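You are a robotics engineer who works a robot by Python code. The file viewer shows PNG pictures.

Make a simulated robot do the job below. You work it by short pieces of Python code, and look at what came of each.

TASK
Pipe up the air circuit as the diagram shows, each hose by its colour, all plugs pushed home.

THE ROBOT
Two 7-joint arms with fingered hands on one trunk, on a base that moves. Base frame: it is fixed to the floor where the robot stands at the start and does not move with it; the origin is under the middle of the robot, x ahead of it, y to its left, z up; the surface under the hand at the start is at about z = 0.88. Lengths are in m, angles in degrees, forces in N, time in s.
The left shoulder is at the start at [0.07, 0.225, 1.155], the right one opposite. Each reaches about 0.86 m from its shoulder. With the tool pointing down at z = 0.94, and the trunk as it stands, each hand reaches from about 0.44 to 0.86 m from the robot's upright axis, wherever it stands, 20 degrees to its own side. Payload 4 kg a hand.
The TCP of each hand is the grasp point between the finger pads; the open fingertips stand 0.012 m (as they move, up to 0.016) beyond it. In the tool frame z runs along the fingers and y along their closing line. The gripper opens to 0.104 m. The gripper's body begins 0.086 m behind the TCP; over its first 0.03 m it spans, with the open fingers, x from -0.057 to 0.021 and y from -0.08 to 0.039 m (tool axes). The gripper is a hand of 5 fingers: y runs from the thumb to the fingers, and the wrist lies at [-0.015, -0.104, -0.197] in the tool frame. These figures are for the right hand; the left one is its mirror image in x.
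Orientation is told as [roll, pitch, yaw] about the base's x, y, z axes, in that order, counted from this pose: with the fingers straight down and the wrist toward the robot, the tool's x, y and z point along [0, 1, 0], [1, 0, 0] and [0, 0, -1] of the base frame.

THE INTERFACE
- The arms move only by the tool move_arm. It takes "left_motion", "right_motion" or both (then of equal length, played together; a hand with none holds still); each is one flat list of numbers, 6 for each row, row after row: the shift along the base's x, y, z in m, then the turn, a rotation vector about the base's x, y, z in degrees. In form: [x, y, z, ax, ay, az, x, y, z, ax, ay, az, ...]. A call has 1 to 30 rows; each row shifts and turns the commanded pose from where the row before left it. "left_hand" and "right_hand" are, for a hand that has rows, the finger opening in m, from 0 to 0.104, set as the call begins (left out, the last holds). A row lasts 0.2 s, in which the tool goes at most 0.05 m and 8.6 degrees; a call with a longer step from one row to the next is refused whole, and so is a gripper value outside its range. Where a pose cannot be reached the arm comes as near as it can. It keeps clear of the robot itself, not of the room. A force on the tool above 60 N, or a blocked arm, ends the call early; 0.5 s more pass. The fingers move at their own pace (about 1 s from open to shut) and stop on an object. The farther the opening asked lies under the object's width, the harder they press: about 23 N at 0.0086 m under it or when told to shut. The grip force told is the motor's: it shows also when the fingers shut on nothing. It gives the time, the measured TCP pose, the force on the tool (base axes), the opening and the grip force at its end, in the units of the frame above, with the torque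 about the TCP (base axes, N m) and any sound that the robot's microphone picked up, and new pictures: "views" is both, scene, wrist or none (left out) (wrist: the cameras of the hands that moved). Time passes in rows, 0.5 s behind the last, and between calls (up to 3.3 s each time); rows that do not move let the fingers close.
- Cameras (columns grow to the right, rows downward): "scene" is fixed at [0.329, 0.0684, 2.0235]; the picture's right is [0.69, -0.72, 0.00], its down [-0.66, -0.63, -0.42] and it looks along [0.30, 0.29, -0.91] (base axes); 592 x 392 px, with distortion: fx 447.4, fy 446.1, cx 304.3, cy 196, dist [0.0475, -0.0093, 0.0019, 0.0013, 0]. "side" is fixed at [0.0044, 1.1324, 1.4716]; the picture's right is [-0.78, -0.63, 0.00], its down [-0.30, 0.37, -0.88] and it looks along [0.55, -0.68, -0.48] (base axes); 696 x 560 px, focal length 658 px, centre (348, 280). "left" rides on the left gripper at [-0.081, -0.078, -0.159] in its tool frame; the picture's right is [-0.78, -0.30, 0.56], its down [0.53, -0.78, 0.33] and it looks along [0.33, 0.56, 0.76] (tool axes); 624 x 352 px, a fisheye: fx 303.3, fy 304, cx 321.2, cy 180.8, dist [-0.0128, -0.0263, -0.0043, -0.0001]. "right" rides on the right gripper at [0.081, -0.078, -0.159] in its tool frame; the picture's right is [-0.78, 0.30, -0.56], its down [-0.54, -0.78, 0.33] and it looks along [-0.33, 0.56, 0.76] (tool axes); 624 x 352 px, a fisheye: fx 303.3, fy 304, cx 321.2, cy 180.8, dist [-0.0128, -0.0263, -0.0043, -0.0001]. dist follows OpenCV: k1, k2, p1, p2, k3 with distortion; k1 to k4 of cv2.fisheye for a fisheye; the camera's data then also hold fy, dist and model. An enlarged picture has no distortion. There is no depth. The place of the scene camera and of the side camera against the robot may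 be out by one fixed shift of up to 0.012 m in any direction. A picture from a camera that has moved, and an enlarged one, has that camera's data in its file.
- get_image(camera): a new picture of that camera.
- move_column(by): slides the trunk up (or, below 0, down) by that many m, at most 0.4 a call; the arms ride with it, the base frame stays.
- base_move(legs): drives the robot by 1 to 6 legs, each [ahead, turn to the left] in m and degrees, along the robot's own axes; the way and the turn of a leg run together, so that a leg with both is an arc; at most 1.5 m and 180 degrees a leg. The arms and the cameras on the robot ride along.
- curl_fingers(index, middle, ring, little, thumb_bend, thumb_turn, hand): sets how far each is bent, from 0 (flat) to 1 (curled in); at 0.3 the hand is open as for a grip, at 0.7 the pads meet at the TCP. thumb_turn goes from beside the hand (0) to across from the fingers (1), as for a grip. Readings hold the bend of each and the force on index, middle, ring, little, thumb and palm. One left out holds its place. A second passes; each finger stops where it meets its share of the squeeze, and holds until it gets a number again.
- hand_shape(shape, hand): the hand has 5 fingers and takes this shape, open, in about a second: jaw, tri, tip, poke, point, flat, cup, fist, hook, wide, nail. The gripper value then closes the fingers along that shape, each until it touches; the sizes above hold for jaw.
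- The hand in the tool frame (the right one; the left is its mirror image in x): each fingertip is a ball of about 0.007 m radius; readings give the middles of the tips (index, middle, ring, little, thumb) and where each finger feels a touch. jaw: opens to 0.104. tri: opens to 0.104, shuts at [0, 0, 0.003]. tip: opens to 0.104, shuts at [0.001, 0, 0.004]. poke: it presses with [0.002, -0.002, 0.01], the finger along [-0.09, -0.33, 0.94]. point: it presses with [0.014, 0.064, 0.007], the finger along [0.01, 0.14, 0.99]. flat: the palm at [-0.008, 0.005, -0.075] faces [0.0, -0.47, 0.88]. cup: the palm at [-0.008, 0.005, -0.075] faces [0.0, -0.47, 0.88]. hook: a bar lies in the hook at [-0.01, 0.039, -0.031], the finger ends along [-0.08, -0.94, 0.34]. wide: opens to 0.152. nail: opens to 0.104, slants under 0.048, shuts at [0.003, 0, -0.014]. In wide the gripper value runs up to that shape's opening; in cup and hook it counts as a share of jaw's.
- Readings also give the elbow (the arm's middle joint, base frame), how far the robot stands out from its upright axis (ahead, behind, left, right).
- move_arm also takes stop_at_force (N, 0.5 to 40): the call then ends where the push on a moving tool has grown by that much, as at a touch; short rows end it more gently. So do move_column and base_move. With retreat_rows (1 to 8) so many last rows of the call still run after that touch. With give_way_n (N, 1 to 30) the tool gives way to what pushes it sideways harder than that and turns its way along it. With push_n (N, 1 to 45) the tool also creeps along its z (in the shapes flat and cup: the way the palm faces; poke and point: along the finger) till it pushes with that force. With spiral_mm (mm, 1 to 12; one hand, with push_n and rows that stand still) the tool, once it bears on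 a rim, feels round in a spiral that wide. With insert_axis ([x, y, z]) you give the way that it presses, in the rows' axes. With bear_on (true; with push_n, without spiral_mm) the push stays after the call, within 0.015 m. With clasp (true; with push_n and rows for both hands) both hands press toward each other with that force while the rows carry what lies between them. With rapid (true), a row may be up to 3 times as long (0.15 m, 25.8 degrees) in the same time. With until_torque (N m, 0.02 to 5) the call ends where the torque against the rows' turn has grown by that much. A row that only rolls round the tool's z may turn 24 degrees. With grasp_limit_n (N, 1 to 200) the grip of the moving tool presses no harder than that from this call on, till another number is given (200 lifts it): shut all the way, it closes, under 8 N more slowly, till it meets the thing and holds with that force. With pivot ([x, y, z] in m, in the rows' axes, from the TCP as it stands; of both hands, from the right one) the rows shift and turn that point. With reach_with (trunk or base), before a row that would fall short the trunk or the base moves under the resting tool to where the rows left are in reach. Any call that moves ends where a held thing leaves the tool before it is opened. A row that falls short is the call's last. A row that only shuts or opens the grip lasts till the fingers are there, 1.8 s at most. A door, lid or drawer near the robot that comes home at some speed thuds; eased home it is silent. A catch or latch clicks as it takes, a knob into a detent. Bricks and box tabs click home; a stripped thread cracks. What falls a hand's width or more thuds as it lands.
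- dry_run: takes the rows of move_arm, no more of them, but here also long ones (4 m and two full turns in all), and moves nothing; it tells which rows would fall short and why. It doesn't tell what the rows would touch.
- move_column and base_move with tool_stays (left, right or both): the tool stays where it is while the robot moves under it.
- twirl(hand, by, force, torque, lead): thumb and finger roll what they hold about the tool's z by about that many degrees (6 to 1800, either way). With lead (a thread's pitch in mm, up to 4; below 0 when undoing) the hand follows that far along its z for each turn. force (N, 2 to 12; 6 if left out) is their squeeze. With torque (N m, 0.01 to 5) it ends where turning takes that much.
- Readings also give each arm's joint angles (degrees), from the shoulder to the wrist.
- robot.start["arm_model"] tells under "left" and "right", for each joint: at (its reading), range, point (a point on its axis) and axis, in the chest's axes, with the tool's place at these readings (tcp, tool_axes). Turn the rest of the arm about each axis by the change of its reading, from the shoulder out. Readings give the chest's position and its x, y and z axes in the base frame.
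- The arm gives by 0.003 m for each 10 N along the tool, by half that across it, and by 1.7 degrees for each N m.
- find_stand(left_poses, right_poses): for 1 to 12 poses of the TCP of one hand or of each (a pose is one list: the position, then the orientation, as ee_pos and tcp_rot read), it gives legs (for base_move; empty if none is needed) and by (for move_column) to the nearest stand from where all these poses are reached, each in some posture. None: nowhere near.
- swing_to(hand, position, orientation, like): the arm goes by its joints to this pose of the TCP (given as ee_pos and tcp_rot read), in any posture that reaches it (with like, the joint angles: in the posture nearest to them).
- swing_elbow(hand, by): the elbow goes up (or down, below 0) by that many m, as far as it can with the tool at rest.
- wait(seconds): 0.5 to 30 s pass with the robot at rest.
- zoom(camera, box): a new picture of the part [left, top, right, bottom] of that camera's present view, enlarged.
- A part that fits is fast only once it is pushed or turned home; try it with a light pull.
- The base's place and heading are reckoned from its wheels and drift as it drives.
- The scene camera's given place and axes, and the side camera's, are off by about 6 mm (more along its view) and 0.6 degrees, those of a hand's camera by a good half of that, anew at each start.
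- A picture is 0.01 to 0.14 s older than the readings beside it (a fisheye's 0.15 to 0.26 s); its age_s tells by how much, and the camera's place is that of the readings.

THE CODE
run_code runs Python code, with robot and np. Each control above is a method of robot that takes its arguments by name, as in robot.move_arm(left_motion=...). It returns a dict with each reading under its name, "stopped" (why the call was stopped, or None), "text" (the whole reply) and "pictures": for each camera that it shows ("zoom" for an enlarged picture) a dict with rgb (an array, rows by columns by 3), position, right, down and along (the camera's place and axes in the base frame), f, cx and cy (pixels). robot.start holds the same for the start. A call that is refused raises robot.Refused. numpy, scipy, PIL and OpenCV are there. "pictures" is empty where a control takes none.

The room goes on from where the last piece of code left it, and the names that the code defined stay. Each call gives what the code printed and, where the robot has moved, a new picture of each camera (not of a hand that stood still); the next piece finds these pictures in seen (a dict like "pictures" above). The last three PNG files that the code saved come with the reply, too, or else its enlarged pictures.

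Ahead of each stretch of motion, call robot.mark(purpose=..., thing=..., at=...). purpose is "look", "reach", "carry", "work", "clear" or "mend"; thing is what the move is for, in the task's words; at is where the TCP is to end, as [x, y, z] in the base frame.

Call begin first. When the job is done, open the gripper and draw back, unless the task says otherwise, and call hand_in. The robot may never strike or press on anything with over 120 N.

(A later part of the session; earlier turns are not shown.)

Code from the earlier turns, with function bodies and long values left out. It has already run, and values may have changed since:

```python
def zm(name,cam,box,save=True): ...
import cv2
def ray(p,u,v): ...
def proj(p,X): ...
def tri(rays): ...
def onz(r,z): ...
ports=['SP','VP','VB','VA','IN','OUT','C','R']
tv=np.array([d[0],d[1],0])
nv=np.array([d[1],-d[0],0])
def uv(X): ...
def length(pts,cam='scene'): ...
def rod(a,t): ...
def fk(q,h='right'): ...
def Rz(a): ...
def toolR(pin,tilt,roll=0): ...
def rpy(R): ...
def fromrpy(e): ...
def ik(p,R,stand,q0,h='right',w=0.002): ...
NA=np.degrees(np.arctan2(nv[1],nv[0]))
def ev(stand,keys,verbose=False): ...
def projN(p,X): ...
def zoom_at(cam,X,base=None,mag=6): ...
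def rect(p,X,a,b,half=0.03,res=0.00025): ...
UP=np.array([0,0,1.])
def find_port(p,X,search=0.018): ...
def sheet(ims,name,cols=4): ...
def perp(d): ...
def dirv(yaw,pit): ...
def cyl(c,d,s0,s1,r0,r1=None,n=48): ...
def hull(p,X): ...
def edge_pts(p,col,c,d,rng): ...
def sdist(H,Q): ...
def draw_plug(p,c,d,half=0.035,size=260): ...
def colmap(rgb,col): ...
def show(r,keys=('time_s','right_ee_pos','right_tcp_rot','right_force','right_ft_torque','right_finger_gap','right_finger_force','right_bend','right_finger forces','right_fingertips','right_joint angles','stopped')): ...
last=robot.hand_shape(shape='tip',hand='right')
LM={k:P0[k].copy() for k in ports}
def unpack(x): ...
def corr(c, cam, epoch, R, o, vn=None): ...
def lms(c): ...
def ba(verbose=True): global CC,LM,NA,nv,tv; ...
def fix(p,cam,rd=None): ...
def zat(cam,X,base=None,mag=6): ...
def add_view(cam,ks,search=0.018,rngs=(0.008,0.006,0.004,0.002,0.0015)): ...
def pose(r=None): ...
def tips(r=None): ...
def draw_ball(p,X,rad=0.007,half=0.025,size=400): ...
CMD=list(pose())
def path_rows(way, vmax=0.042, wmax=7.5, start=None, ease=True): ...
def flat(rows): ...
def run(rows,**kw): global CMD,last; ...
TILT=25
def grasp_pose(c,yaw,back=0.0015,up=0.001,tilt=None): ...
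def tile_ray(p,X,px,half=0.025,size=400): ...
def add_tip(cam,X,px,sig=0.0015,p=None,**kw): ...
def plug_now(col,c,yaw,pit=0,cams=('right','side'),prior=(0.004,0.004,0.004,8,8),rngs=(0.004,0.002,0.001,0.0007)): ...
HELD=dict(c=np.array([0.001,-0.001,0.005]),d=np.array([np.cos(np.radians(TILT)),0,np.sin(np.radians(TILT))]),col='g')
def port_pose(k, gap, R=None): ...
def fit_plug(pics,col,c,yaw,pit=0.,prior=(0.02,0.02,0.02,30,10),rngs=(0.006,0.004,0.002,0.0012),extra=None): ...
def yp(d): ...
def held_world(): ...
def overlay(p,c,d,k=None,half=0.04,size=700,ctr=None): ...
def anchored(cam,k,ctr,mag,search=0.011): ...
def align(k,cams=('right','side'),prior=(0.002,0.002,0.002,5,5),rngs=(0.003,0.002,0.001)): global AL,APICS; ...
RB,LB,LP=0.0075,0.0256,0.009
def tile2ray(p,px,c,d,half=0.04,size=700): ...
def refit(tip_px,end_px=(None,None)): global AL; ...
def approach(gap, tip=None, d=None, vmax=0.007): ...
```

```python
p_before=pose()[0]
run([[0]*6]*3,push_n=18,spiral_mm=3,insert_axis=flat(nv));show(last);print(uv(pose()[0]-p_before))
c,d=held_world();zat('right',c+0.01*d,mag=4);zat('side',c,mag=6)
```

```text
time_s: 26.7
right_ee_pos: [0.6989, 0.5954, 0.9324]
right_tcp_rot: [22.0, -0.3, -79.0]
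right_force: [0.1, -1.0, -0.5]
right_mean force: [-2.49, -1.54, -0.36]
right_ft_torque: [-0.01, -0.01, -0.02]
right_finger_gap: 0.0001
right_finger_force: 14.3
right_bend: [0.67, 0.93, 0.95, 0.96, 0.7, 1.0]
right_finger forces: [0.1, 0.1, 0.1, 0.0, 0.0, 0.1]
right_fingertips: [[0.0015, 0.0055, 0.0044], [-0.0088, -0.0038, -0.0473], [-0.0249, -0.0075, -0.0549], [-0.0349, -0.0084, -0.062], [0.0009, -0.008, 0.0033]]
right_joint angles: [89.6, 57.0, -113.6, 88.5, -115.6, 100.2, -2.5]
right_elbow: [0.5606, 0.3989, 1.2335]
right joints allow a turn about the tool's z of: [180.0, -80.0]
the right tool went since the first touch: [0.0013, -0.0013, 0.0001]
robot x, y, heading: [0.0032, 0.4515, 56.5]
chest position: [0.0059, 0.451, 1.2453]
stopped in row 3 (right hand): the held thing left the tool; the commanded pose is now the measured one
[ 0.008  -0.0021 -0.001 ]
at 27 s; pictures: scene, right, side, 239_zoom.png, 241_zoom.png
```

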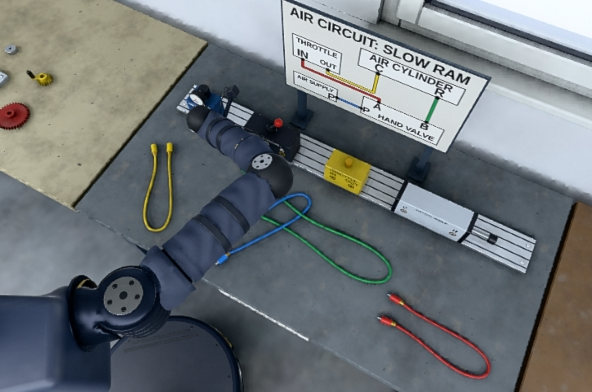

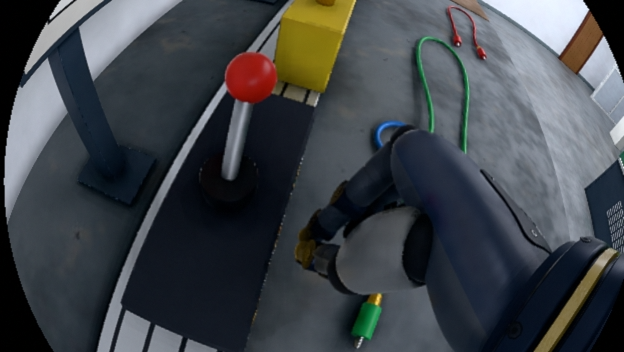

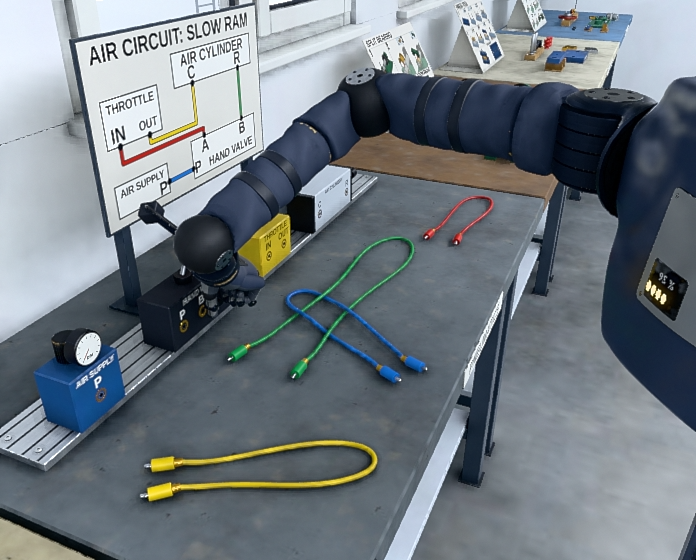

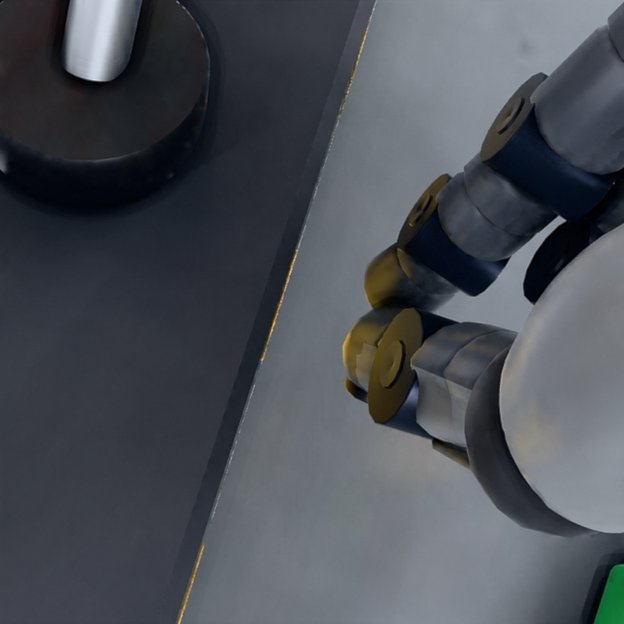

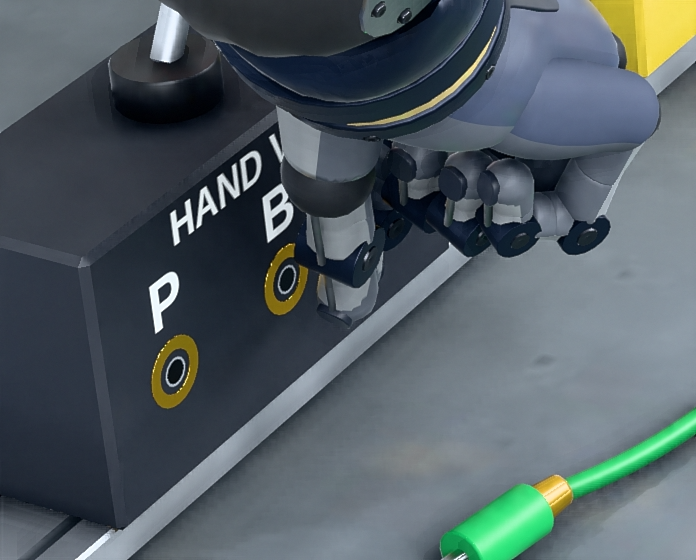

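```python
def W(u,v,z): return u*nv+v*tv+z*UP
def projA(p,X):
    X=np.asarray(X,float)-p['position'];c=np.stack([X@p['right'],X@p['down'],X@p['along']],-1);f=p['f'];fy=p.get('fy',f);m=p.get('model')
    if m=='fisheye':
        r=np.hypot(c[...,0],c[...,1])+1e-12;t=np.arctan2(r,c[...,2]);k=p['dist'];td=t*(1+k[0]*t**2+k[1]*t**4+k[2]*t**6+k[3]*t**8);td=np.where(t>1.25,9,td)
        return np.stack([p['cx']+f*td*c[...,0]/r,p['cy']+fy*td*c[...,1]/r],-1)
    x,y=c[...,0]/c[...,2],c[...,1]/c[...,2]
    if m=='radial':
        k1,k2,p1,p2,k3=p['dist'];r2=x*x+y*y;s=1+k1*r2+k2*r2**2
        x,y=x*s+2*p1*x*y+p2*(r2+2*x*x),y*s+p1*(r2+2*y*y)+2*p2*x*y
    return np.stack([p['cx']+f*x,p['cy']+fy*y],-1)
ZP=float(CC['pz'][0])
def topview(name='top.png',cams=('scene','side')):
    # map: columns v from 0.8 down to -0.45, rows u from 0.93 down to 0.42, 1 px = 1 mm
    vs=0.8-np.arange(1250)/1000;us=0.93-np.arange(510)/1000;V,U=np.meshgrid(vs,us);X=U[...,None]*nv+V[...,None]*tv+ZP*UP;out=[]
    for cam in cams:
        box={'scene':[60,70,545,392],'side':[20,150,560,560]}.get(cam)
        p=fix(robot.zoom(camera=cam,box=box)['pictures']['zoom'] if box else robot.get_image(camera=cam)['pictures'][cam],cam)
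        q=projA(p,X).astype(np.float32);im=cv2.remap(p['rgb'],q[...,0],q[...,1],cv2.INTER_CUBIC)
        for v in np.arange(-0.4,0.81,0.1):
            x=int(round((0.8-v)*1000));cv2.putText(im,f'{v:.1f}',(x+2,505),0,0.45,(255,255,255),1)
            for u in np.arange(0.5,0.91,0.1): cv2.drawMarker(im,(x,int(round((0.93-u)*1000))),(255,255,255),0,7,1)
        for u in np.arange(0.5,0.91,0.1): cv2.putText(im,f'{u:.1f}',(8,int(round((0.93-u)*1000))),0,0.45,(255,255,255),1)
        out.append(im)
    sheet(out,name,1)
topview()
print({k:np.round(uv(LM[k]),3) for k in ports})
```

```text
{'SP': array([0.858, 0.605, 0.927]), 'VP': array([0.858, 0.427, 0.927]), 'VB': array([0.858, 0.379, 0.927]), 'VA': array([0.858, 0.331, 0.927]), 'IN': array([0.858, 0.171, 0.927]), 'OUT': array([0.858, 0.115, 0.927]), 'C': array([ 0.858, -0.039,  0.927]), 'R': array([ 0.858, -0.176,  0.927])}
at 27 s; pictures: top.png
```

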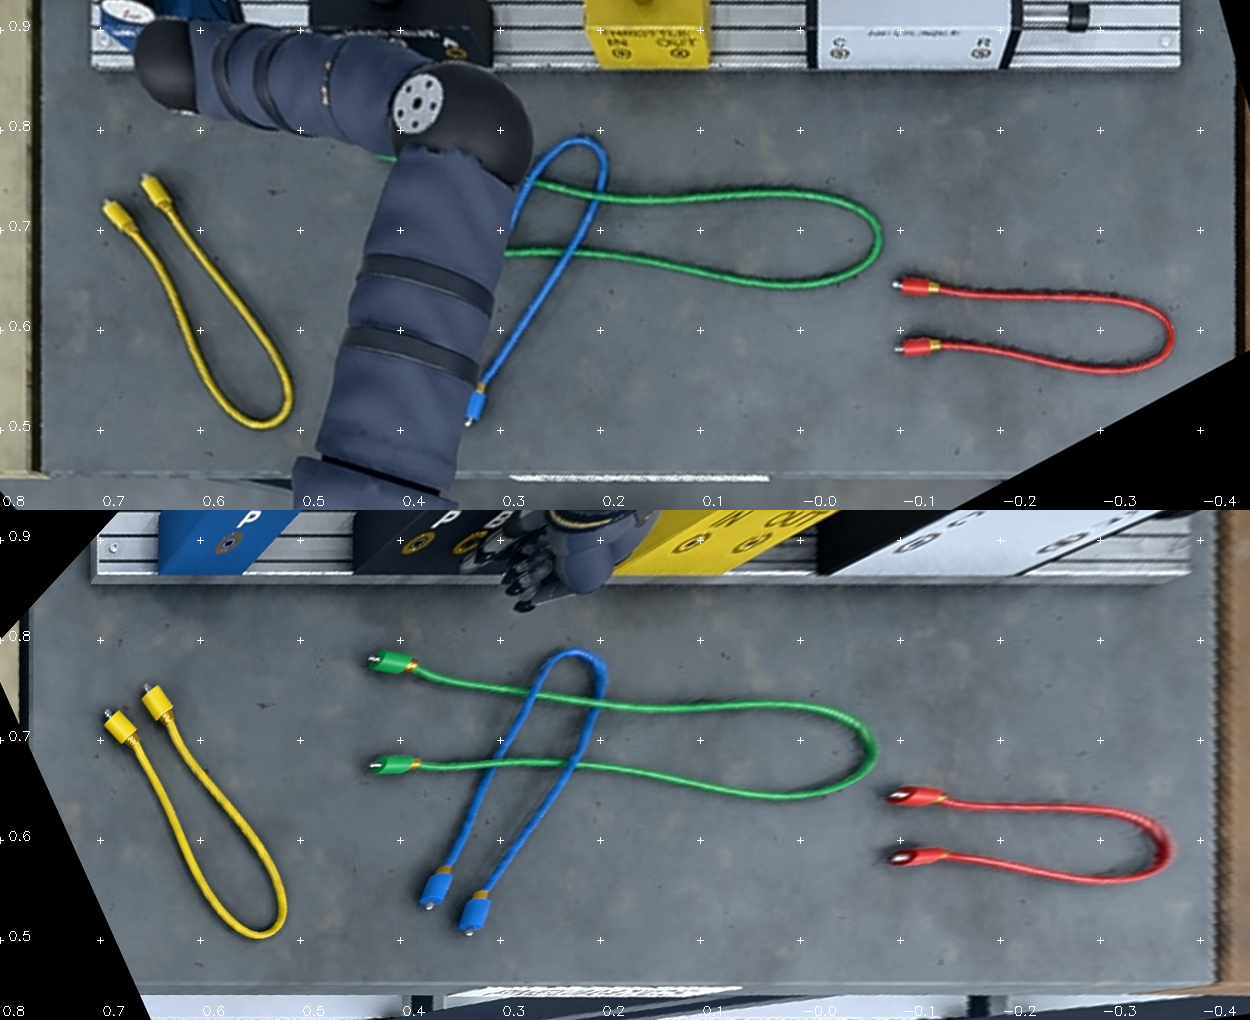

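```python
def locate(col,u,v,ang,cams=('side',),z=None,rngs=(0.01,0.007,0.004,0.002,0.001),zprior=0.0007,pprior=2):
    c=W(u,v,z or ZP);pics=[zat(cam,c,mag=4 if cam=='right' else 6) for cam in cams];pics=[p for p in pics if p is not None]
    c2,y2,p2,e,n=fit_plug(pics,col,c,NA+ang,0,prior=(0.02,0.02,zprior,20,pprior),rngs=rngs)
    print('plug uv',np.round(uv(c2),4),'ang',round(y2-NA,1),'pitch',round(p2,1),'fit',round(e,2),n)
    sheet([draw_plug(p,c2,dirv(y2,p2),size=420) for p in pics],'plug.png',3);return c2,y2,p2
c,y,pt=locate('g',0.778,0.408,85,('side','right'))
TIPC=np.array([0.0003,-0.001,0.0038])
gp,gR=grasp_pose(c,y,back=0.001,up=0.0003);print(uv(gp),rpy(gR))
p,R=CMD
way=[(p-0.035*nv+0.008*UP,toolR(NA+8,TILT)),(gp+0.038*UP-0.008*tv,toolR(y-15,TILT)),(gp+0.02*UP,gR)]
rows=path_rows(way,vmax=0.025);print(len(rows))
print(robot.dry_run(right_motion=flat(np.r_[rows,[[0,0,-0.02,0,0,0]]]))['text'])
```

```text
plug uv [0.7776 0.4094 0.8891] ang 78.7 pitch -0.4 fit 0.14 166
[0.778  0.4064 0.8927] [25.     0.     4.966]
13
every row is in reach
right fingertips at the last pose, as now bent (base frame): [[0.633, 0.611, 0.891], [0.63, 0.579, 0.935], [0.629, 0.56, 0.935], [0.629, 0.547, 0.936], [0.626, 0.607, 0.89]]
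at 27 s; pictures: scene, side, plug.png
```

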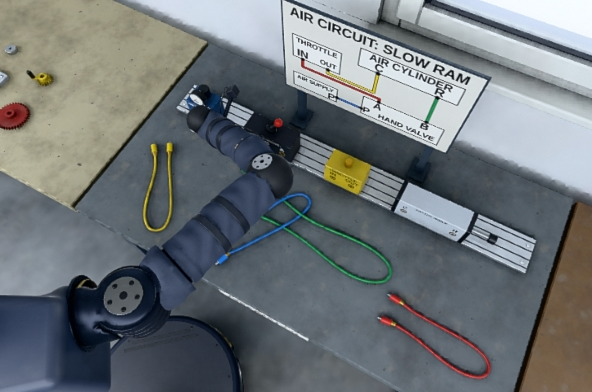

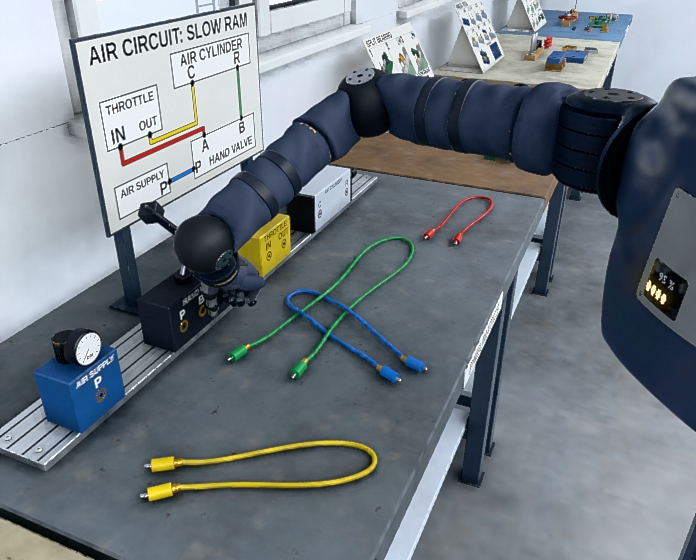

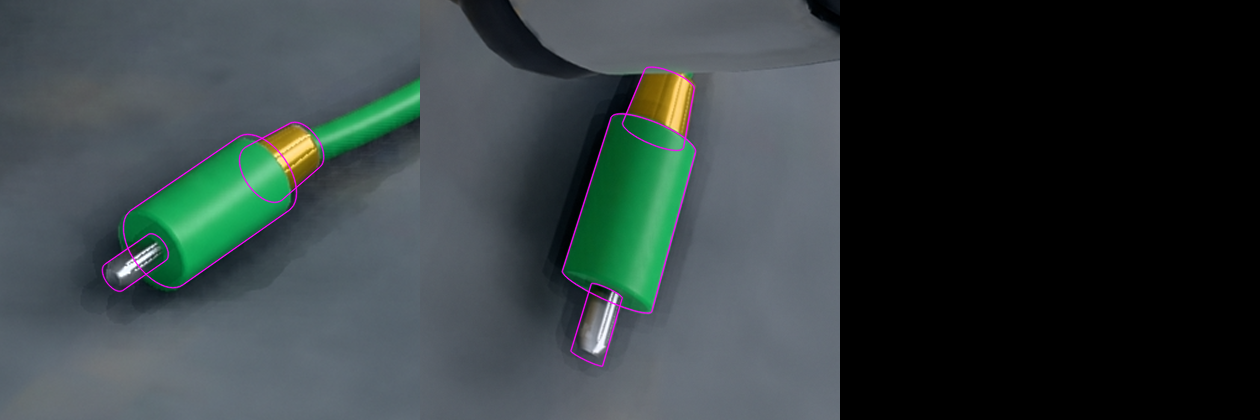

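```python
def descend(gp,gR):
    run(path_rows([(gp,gR)],vmax=0.005,ease=False),stop_at_force=4)
def in_tool(col,c,y,pt=0,cams=('right',),zp=0.0005):
    pics=[zat(cam,c,mag=4 if cam=='right' else 6) for cam in cams];pics=[q for q in pics if q is not None]
    c2,y2,p2,e,n=fit_plug(pics,col,c,y,pt,prior=(0.005,0.005,zp,6,1.5),rngs=(0.004,0.002,0.001))
    a,b=tips();m=(a+b)/2;d=dirv(y2,0);s=np.cross(UP,d)
    print('plug from tip middle (ahead,left,up) mm',np.round(np.array([(c2-m)@d,(c2-m)@s,(c2-m)[2]])*1000,1),'yaw vs hand',round(y2-(last['right_tcp_rot'][2]+90),1),'fit',round(e,2),n)
    sheet([draw_plug(q,c2,dirv(y2,p2),size=500) for q in pics],'plug.png',2);return c2,y2
robot.mark(purpose='mend',thing='green hose plug',at=flat(gp))
way[-1]=(gp+0.012*UP,gR)
run(path_rows(way,vmax=0.025),right_hand=0.028)
descend(gp,gR);show(last)
in_tool('g',c,y,cams=('right','side'))
```

```text
time_s: 31.1
right_ee_pos: [0.6323, 0.6088, 0.893]
right_tcp_rot: [25.2, -0.1, 5.2]
right_force: [0.1, -1.4, -1.0]
right_ft_torque: [0.01, 0.02, -0.02]
right_finger_gap: 0.0292
right_finger_force: 0.0
right_bend: [0.59, 0.93, 0.95, 0.96, 0.59, 1.0]
right_finger forces: [0.0, 0.0, 0.1, 0.0, 0.0, 0.0]
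right_fingertips: [[0.0005, 0.0212, 0.0039], [-0.0077, -0.0035, -0.0472], [-0.0249, -0.0075, -0.0549], [-0.0349, -0.0084, -0.062], [-0.0001, -0.0228, 0.0031]]
right_joint angles: [87.4, 85.2, -123.0, 116.1, -162.0, 46.3, -49.5]
right_elbow: [0.5287, 0.2381, 1.231]
right joints allow a turn about the tool's z of: [290.0, 0.0]
robot x, y, heading: [0.0032, 0.4514, 56.5]
chest position: [0.0057, 0.451, 1.2453]
plug from tip middle (ahead,left,up) mm [ 2.   1.  -0.3] yaw vs hand 0.2 fit 0.15 174
at 31 s; pictures: scene, right, side, plug.png
```

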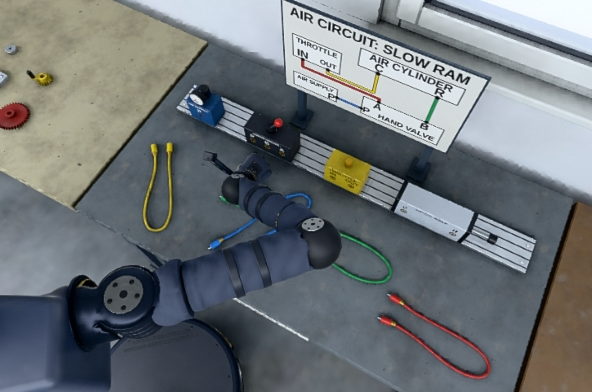

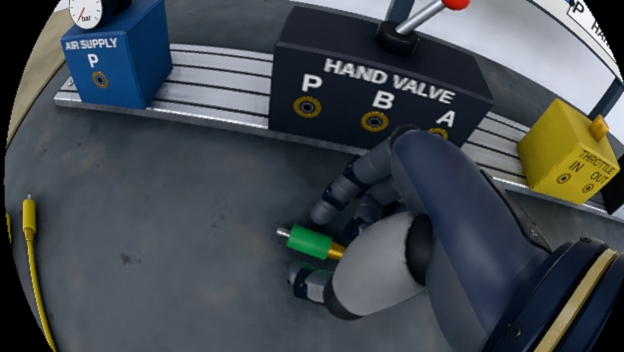

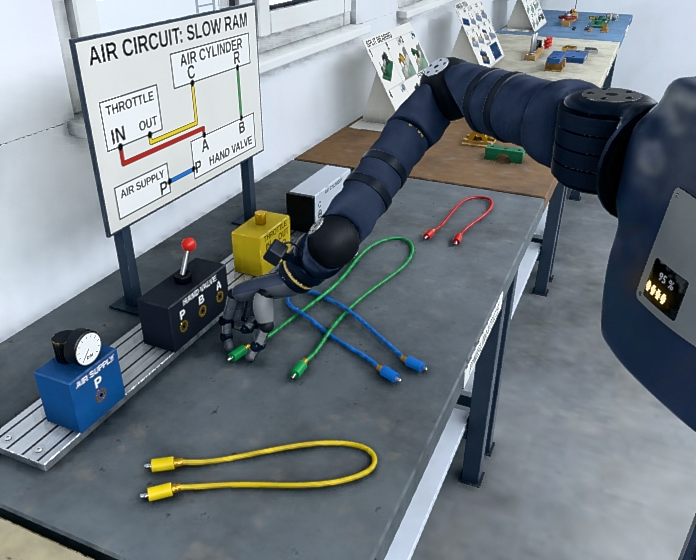

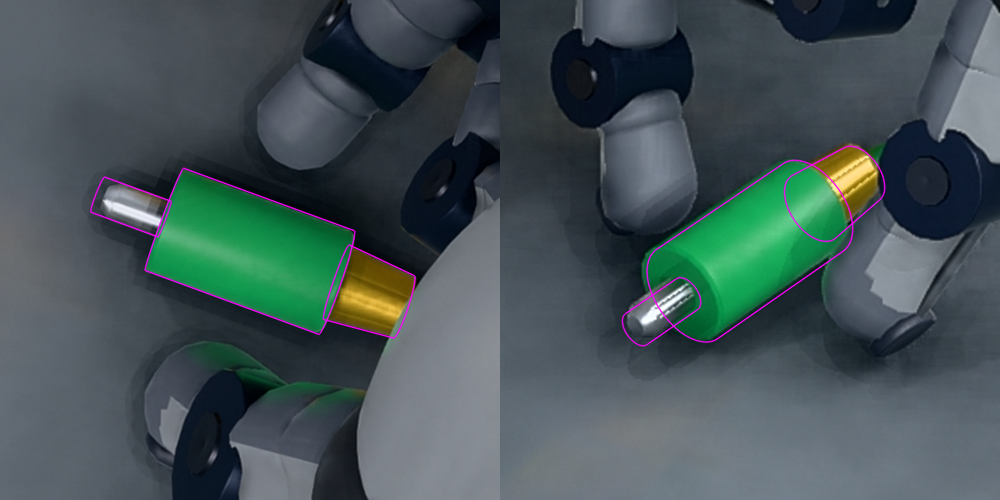

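```python
run([[0,0,-0.001,0,0,0]]*3,stop_at_force=2.5);show(last)
zr=pose()[0][2]
run([[0]*6],right_hand=0.0);show(last)
c,d=held_world();zat('right',c,mag=5);zat('side',c,mag=6)
```

```text
time_s: 32.1
right_ee_pos: [0.6323, 0.6088, 0.8926]
right_tcp_rot: [25.2, -0.1, 5.2]
right_force: [0.1, 0.0, 0.7]
right_ft_torque: [0.0, 0.0, 0.0]
right_finger_gap: 0.0293
right_finger_force: 0.1
right_bend: [0.59, 0.93, 0.95, 0.96, 0.59, 1.0]
right_finger forces: [0.0, 0.1, 0.0, 0.0, 0.1, 0.0]
right_fingertips: [[0.0005, 0.0212, 0.0039], [-0.0077, -0.0035, -0.0472], [-0.0249, -0.0075, -0.0549], [-0.0349, -0.0084, -0.062], [0.0004, -0.0218, 0.0031]]
right_joint angles: [87.2, 85.2, -122.9, 116.0, -162.0, 46.3, -49.4]
right_elbow: [0.5278, 0.2413, 1.2358]
right joints allow a turn about the tool's z of: [290.0, 0.0]
robot x, y, heading: [0.0032, 0.4514, 56.5]
chest position: [0.0056, 0.4509, 1.2453]
stopped in row 3 (right hand): the force on the tool changed by as much as was asked; the commanded pose now lies on the row's line, as far along as the tool got
time_s: 33.5
right_ee_pos: [0.6321, 0.609, 0.893]
right_tcp_rot: [25.2, -0.1, 5.2]
right_force: [0.2, 0.7, -0.7]
right_mean force: [-0.16, 0.0, 0.54]
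right_ft_torque: [0.01, 0.0, 0.0]
right_finger_gap: 0.0122
right_finger_force: 14.4
right_bend: [0.68, 0.94, 0.96, 0.97, 0.65, 1.0]
right_finger forces: [14.2, 0.0, 0.1, 0.0, 14.7, 0.0]
right_fingertips: [[0.0022, 0.0107, 0.0034], [-0.0078, -0.0042, -0.0491], [-0.0258, -0.0067, -0.057], [-0.0358, -0.0077, -0.0638], [-0.0002, -0.0129, 0.0018]]
right_touch: [[0.0016, 0.0065, 0.0041], -, -, -, [-0.0008, -0.0078, 0.0026]]
right_joint angles: [87.2, 85.1, -122.9, 116.0, -162.1, 46.3, -49.3]
right_elbow: [0.5291, 0.2383, 1.2319]
right joints allow a turn about the tool's z of: [290.0, 0.0]
robot x, y, heading: [0.0032, 0.4514, 56.5]
chest position: [0.0058, 0.451, 1.2453]
at 34 s; pictures: scene, right, side, 261_zoom.png, 263_zoom.png
```

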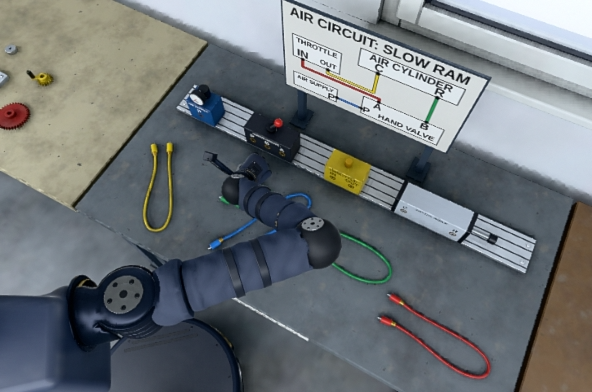

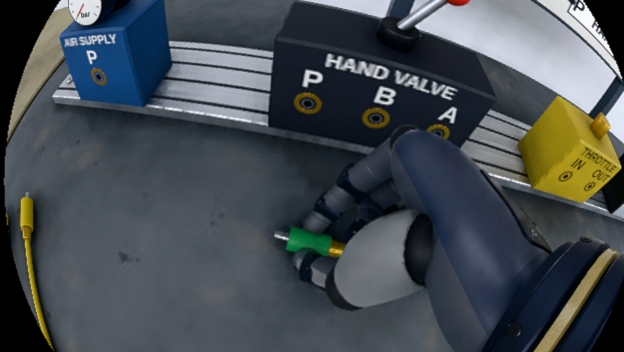

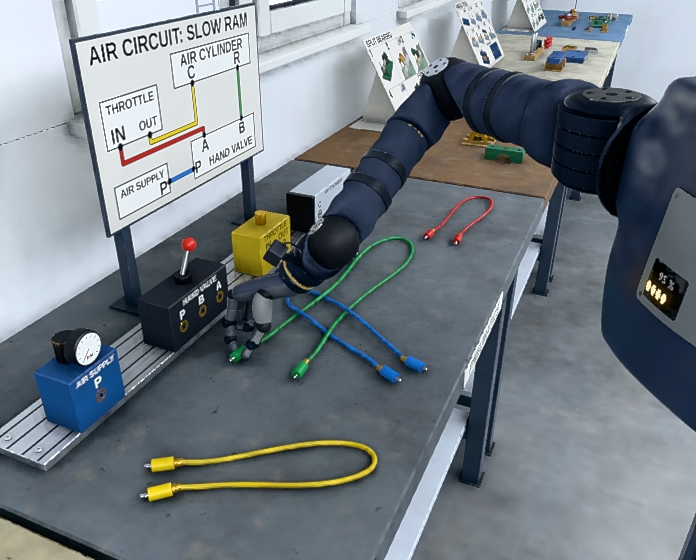

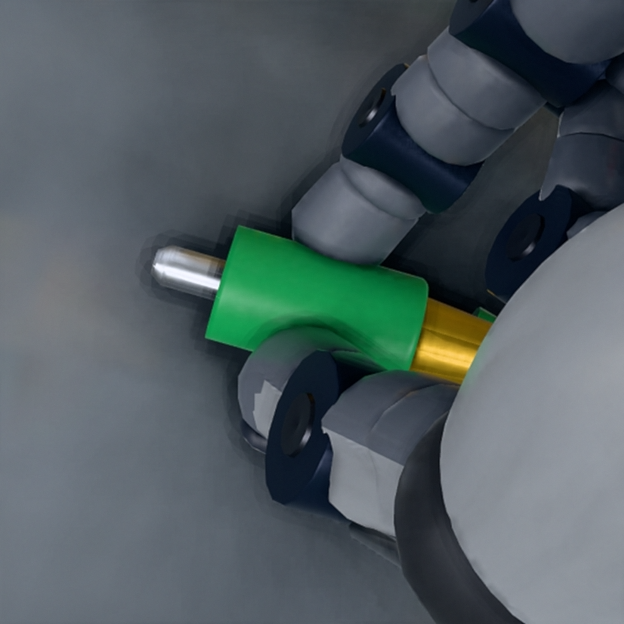

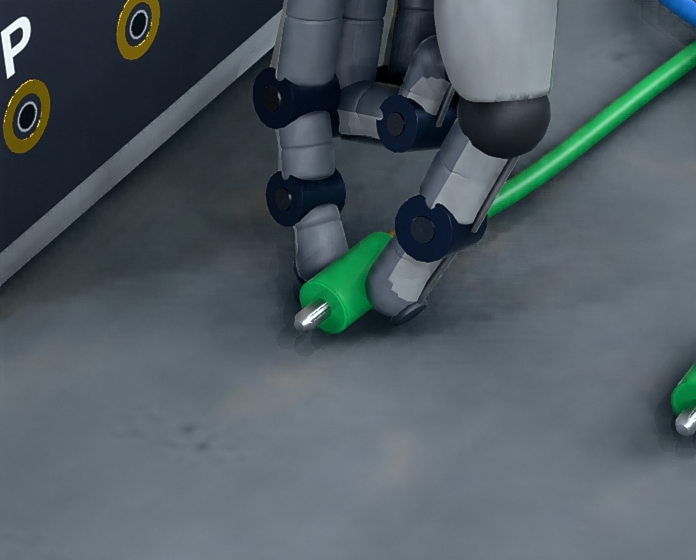

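```python
def measure_held(col,cams=('right','side'),save=True):
    p,R=pose();a,b=tips();m=(a+b)/2;T=np.array(last['right_fingertips'])
    d=R@np.array([np.cos(np.radians(TILT)),0,np.sin(np.radians(TILT))]);s=(a-b)/np.linalg.norm(a-b);d=d-s*(d@s);d/=np.linalg.norm(d)
    c=m+0.0015*d;pics=[zat(cam,c,mag=4 if cam=='right' else 6) for cam in cams];pics=[q for q in pics if q is not None]
    c2,y2,p2,e,n=fit_plug(pics,col,c,*yp(d),prior=(0.002,0.002,0.0007,4,1.5),rngs=(0.003,0.002,0.001))
    HELD.update(c=R.T@(c2-p),d=R.T@dirv(y2,p2),col=col);print('held',HELD,'pitch',round(p2,1),'fit',round(e,2),n)
    if save: sheet([draw_plug(q,c2,dirv(y2,p2),size=450) for q in pics],'held.png',2)
measure_held('g')
pp,pR=port_pose('VB',0.012);print(uv(pp),rpy(pR))
p,R=CMD
way=[(p+0.028*UP,toolR(y-12,TILT)),(pp-0.016*nv+0.004*tv+0.002*UP,toolR(NA+14,TILT)),(pp,pR)]
rows=path_rows(way,vmax=0.02,wmax=7);print(len(rows))
dr=robot.dry_run(right_motion=flat(rows))['text'];print(dr)
if 'every row is in reach' in dr:
    robot.mark(purpose='carry',thing='green hose plug to hand valve port B',at=flat(port_pose('VB',-LP)[0]))
    run(rows);show(last)
    align('VB')
```

```text
held {'c': array([ 0.0025, -0.0022,  0.0034]), 'd': array([ 0.8985, -0.1258,  0.4205]), 'col': 'g'} pitch 0.1 fit 0.36 110
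[0.8207 0.3772 0.9291] [ 25.0811   0.0051 -80.958 ]
14
every row is in reach
right fingertips at the last pose, as now bent (base frame): [[0.685, 0.581, 0.927], [0.651, 0.59, 0.975], [0.632, 0.59, 0.975], [0.62, 0.588, 0.976], [0.68, 0.604, 0.928]]
time_s: 35.1
right_ee_pos: [0.6339, 0.6066, 0.9141]
right_tcp_rot: [25.1, 0.3, -5.8]
right_force: [0.5, -0.2, 0.7]
right_ft_torque: [0.01, 0.04, 0.01]
right_finger_gap: 0.0001
right_finger_force: 8.9
right_bend: [0.67, 0.93, 0.95, 0.96, 0.7, 1.0]
right_finger forces: [0.0, 0.0, 0.1, 0.0, 0.1, 0.0]
right_fingertips: [[0.0012, 0.0068, 0.0046], [-0.0092, -0.0041, -0.0471], [-0.0244, -0.0071, -0.0548], [-0.0363, -0.0087, -0.062], [-0.0005, -0.0077, 0.0028]]
right_joint angles: [87.8, 84.0, -119.4, 119.7, -157.1, 59.2, -44.1]
right_elbow: [0.5301, 0.2452, 1.2318]
right joints allow a turn about the tool's z of: [270.0, -10.0]
robot x, y, heading: [0.0032, 0.4515, 56.5]
chest position: [0.0043, 0.4509, 1.2437]
stopped in row 4 (right hand): the held thing left the tool; the commanded pose is now the measured one
right port score 0.33 shift mm [3.7 0.1 3.1]
  port not found in right
side port score 0.84 shift mm [ 0.3 -0.4  0.8]
tip-port (u,v,z) mm [-75.1  51.  -15. ] yaw err 75.2 pitch 0.1 fit 9.0 1 vs model [0. 0. 0.]
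at 35 s; pictures: scene, right, side, held.png, plug.png
```

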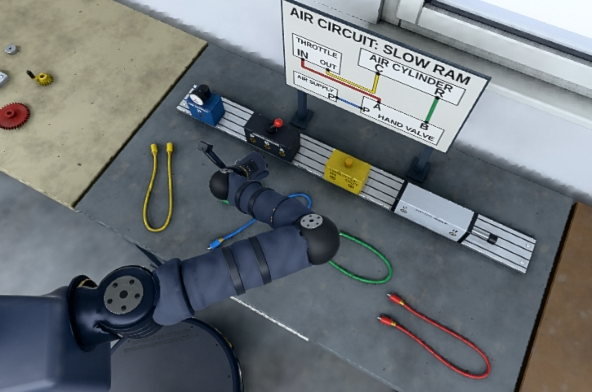

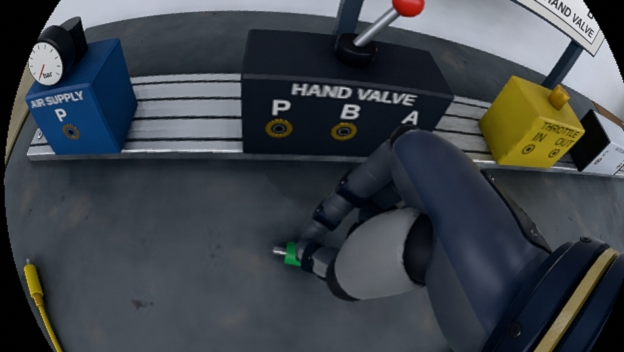

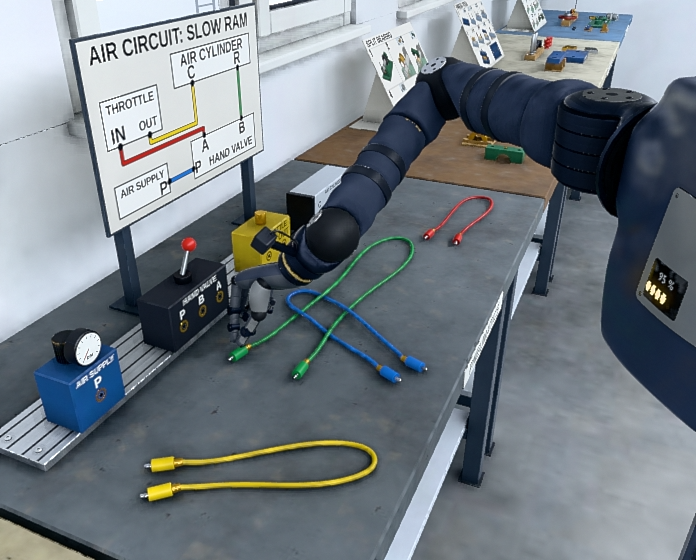

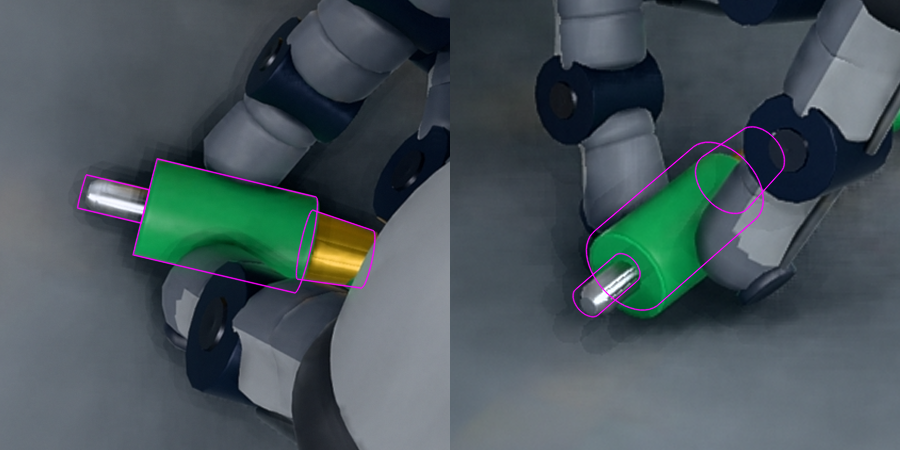

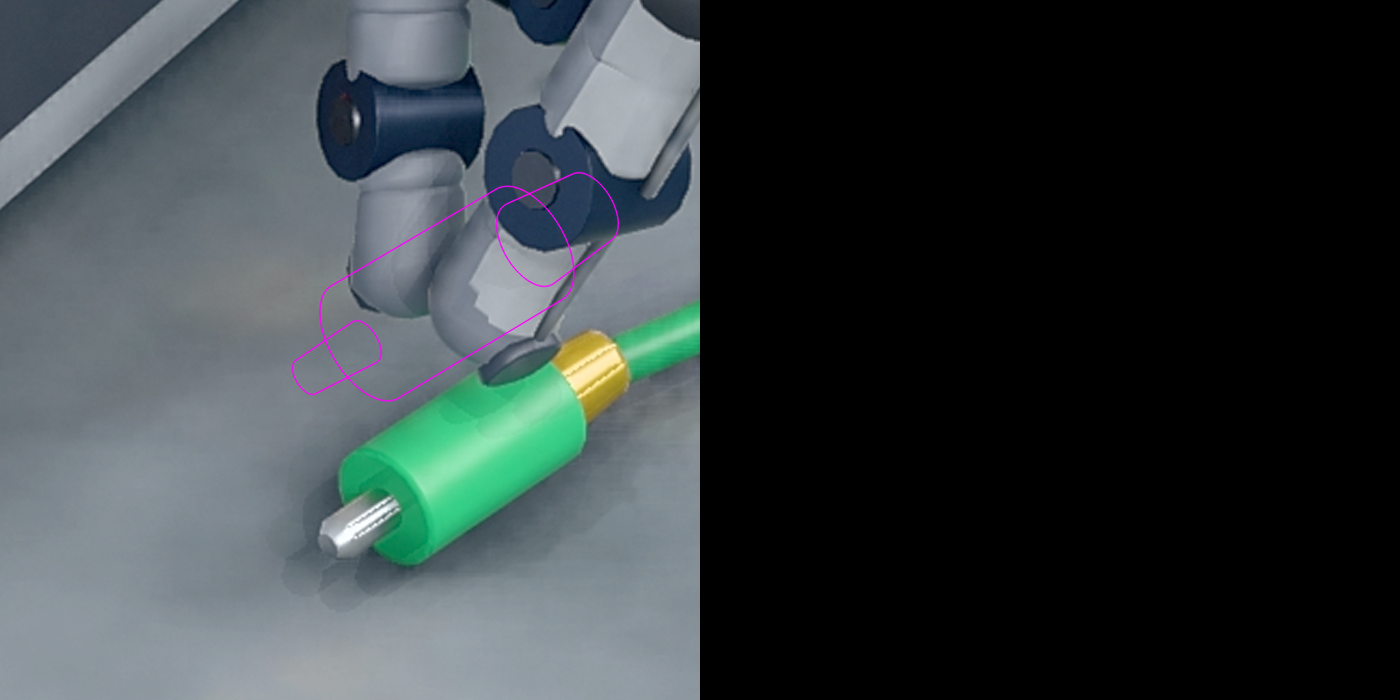

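```python
robot.mark(purpose='mend',thing='green hose plug',at=flat(gp))
last=robot.hand_shape(shape='nail',hand='right');show(last)
c,y,pt=locate('g',0.778,0.408,82,('side','right'))
TILT=8;TIPC=np.array([0.003,0,-0.012])
gp,gR=grasp_pose(c,y,back=0.001,up=0.0);print(uv(gp),rpy(gR))
rows=path_rows([(gp+0.028*UP,gR)],vmax=0.01,wmax=5)
print(robot.dry_run(right_motion=flat(np.r_[rows,[[0,0,-0.028,0,0,0]]]))['text'])
run(rows,right_hand=0.026);show(last)
a,b=tips();zat('side',(a+b)/2,mag=6);zat('right',(a+b)/2,mag=4)
```

```text
time_s: 36.0
right_ee_pos: [0.6335, 0.6065, 0.9152]
right_tcp_rot: [25.0, 0.1, -5.7]
right_force: [0.3, -0.3, 0.9]
right_ft_torque: [-0.02, -0.02, 0.01]
right_finger_gap: 0.0957
right_finger_force: 0.1
right_bend: [0.33, 0.93, 0.96, 0.97, 0.33, 0.98]
right_finger forces: [0.0, 0.0, 0.1, 0.1, 0.1, 0.1]
right_fingertips: [[-0.0003, 0.053, 0.0042], [-0.0092, -0.0041, -0.0471], [-0.0246, -0.0071, -0.0558], [-0.0367, -0.0078, -0.0619], [0.0001, -0.0558, 0.003]]
right_joint angles: [87.8, 84.1, -119.4, 119.7, -157.1, 59.1, -44.2]
right_elbow: [0.5301, 0.2452, 1.2318]
robot x, y, heading: [0.0032, 0.4514, 56.5]
chest position: [0.0043, 0.4507, 1.2438]
plug uv [0.7774 0.4093 0.8883] ang 79.1 pitch 1.5 fit 0.15 173
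[0.777 0.407 0.876] [8.    0.    5.349]
every row is in reach
right fingertips at the last pose, as now bent (base frame): [[0.689, 0.614, 0.874], [0.628, 0.593, 0.923], [0.627, 0.575, 0.927], [0.626, 0.562, 0.933], [0.572, 0.603, 0.874]]
time_s: 39.4
right_ee_pos: [0.631, 0.6085, 0.9046]
right_tcp_rot: [8.0, -0.1, 5.7]
right_force: [1.0, -0.8, -0.1]
right_ft_torque: [-0.01, 0.0, 0.01]
right_finger_gap: 0.0291
right_finger_force: 3.5
right_bend: [0.71, 0.93, 0.95, 0.96, 0.5, 1.0]
right_finger forces: [0.1, 0.1, 0.1, 0.1, 0.0, 0.1]
right_fingertips: [[0.0017, 0.0202, -0.0143], [-0.0092, -0.0041, -0.0471], [-0.0249, -0.0073, -0.0554], [-0.0371, -0.0095, -0.0614], [0.0023, -0.023, -0.0144]]
right_joint angles: [90.4, 78.1, -118.9, 115.4, -145.2, 64.3, -67.5]
right_elbow: [0.5441, 0.2787, 1.2358]
right joints allow a turn about the tool's z of: [280.0, -50.0]
robot x, y, heading: [0.0032, 0.4514, 56.5]
chest position: [0.0044, 0.4507, 1.2438]
at 39 s; pictures: scene, right, side, plug.png
```

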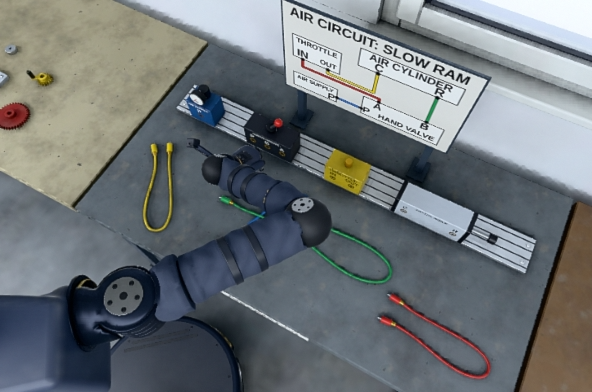

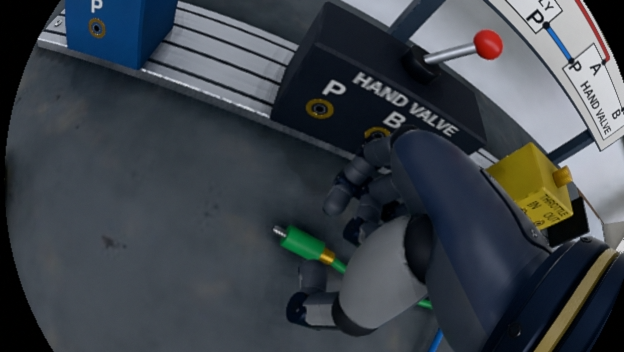

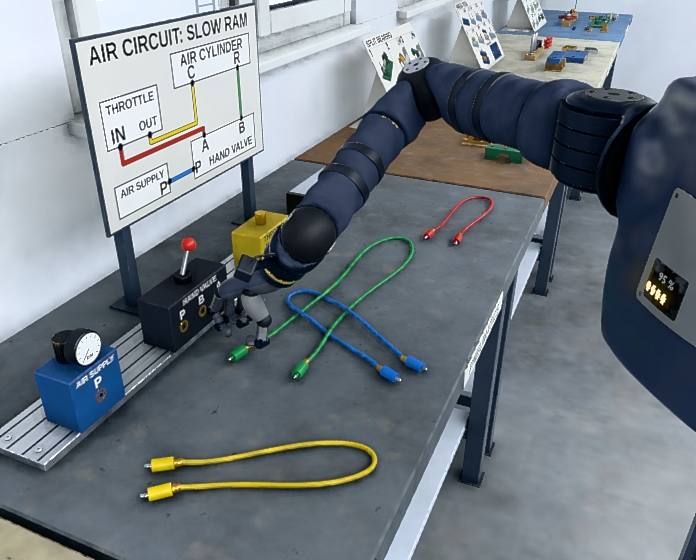

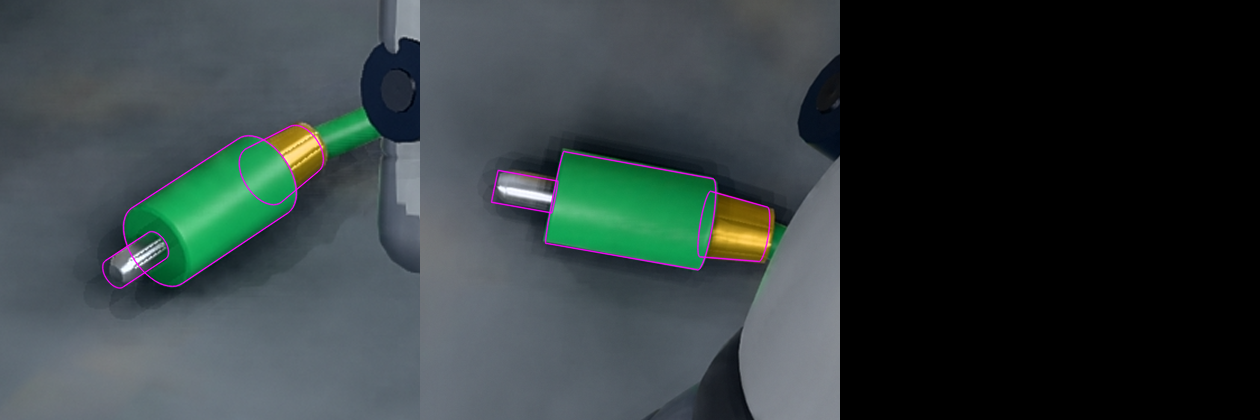

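```python
a,b=tips();zat('side',(a+b)/2,mag=6);zat('right',(a+b)/2,mag=3)
```

```text
at 39 s; pictures: 289_zoom.png, 291_zoom.png
```

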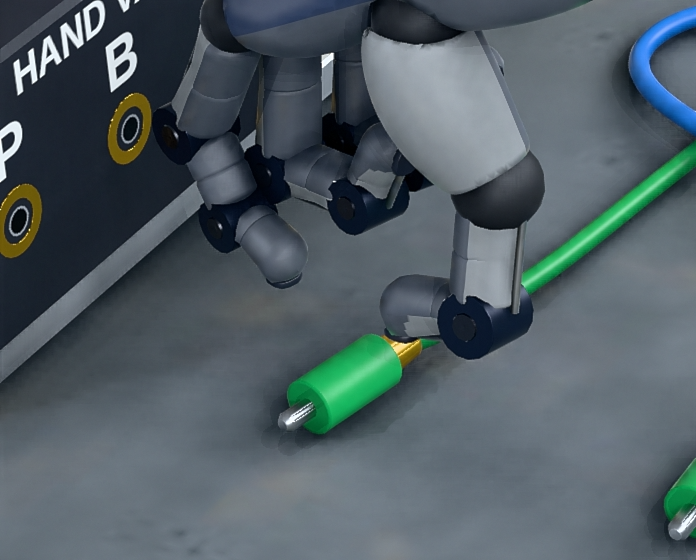

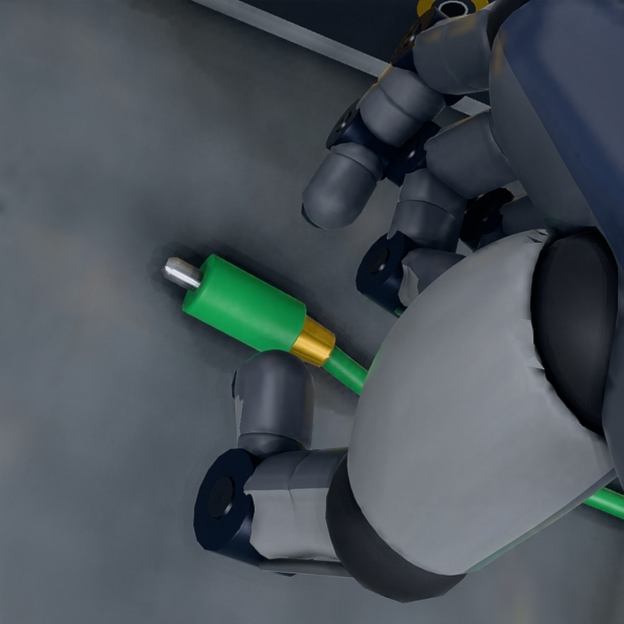

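```python
TIPC=np.array([0.0022,-0.0012,-0.0143])
gp,gR=grasp_pose(c,y,back=0.001,up=0.0);print(uv(gp))
robot.mark(purpose='mend',thing='green hose plug',at=flat(gp))
run(path_rows([(gp-0.002*UP,gR)],vmax=0.005,ease=False),stop_at_force=3);show(last)
in_tool('g',c,y,cams=('right','side'))
```

```text
[0.7784 0.4079 0.8738]
time_s: 41.6
right_ee_pos: [0.6316, 0.609, 0.8735]
right_tcp_rot: [8.0, 0.0, 5.6]
right_force: [0.7, -0.3, 0.6]
right_ft_torque: [0.0, 0.01, -0.02]
right_finger_gap: 0.0254
right_finger_force: 0.1
right_bend: [0.71, 0.93, 0.95, 0.96, 0.5, 1.0]
right_finger forces: [0.0, 0.0, 0.1, 0.0, 0.5, 0.1]
right_fingertips: [[0.0015, 0.0206, -0.0139], [-0.0092, -0.0041, -0.0471], [-0.0249, -0.0073, -0.0554], [-0.0359, -0.0075, -0.062], [0.0025, -0.0212, -0.0159]]
right_touch: [-, -, -, -, [-0.0034, -0.023, -0.0072]]
right_joint angles: [86.1, 75.4, -119.8, 112.1, -148.6, 61.5, -63.2]
right_elbow: [0.549, 0.2889, 1.2266]
right joints allow a turn about the tool's z of: [280.0, -50.0]
robot x, y, heading: [0.0032, 0.4514, 56.5]
chest position: [0.0042, 0.4505, 1.2438]
stopped in row 7 (right hand): the force on the tool changed by as much as was asked; the commanded pose now lies on the row's line, as far along as the tool got
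plug from tip middle (ahead,left,up) mm [ 2.6 -0.2 -0. ] yaw vs hand -1.6 fit 0.15 156
at 42 s; pictures: scene, right, side, plug.png
```

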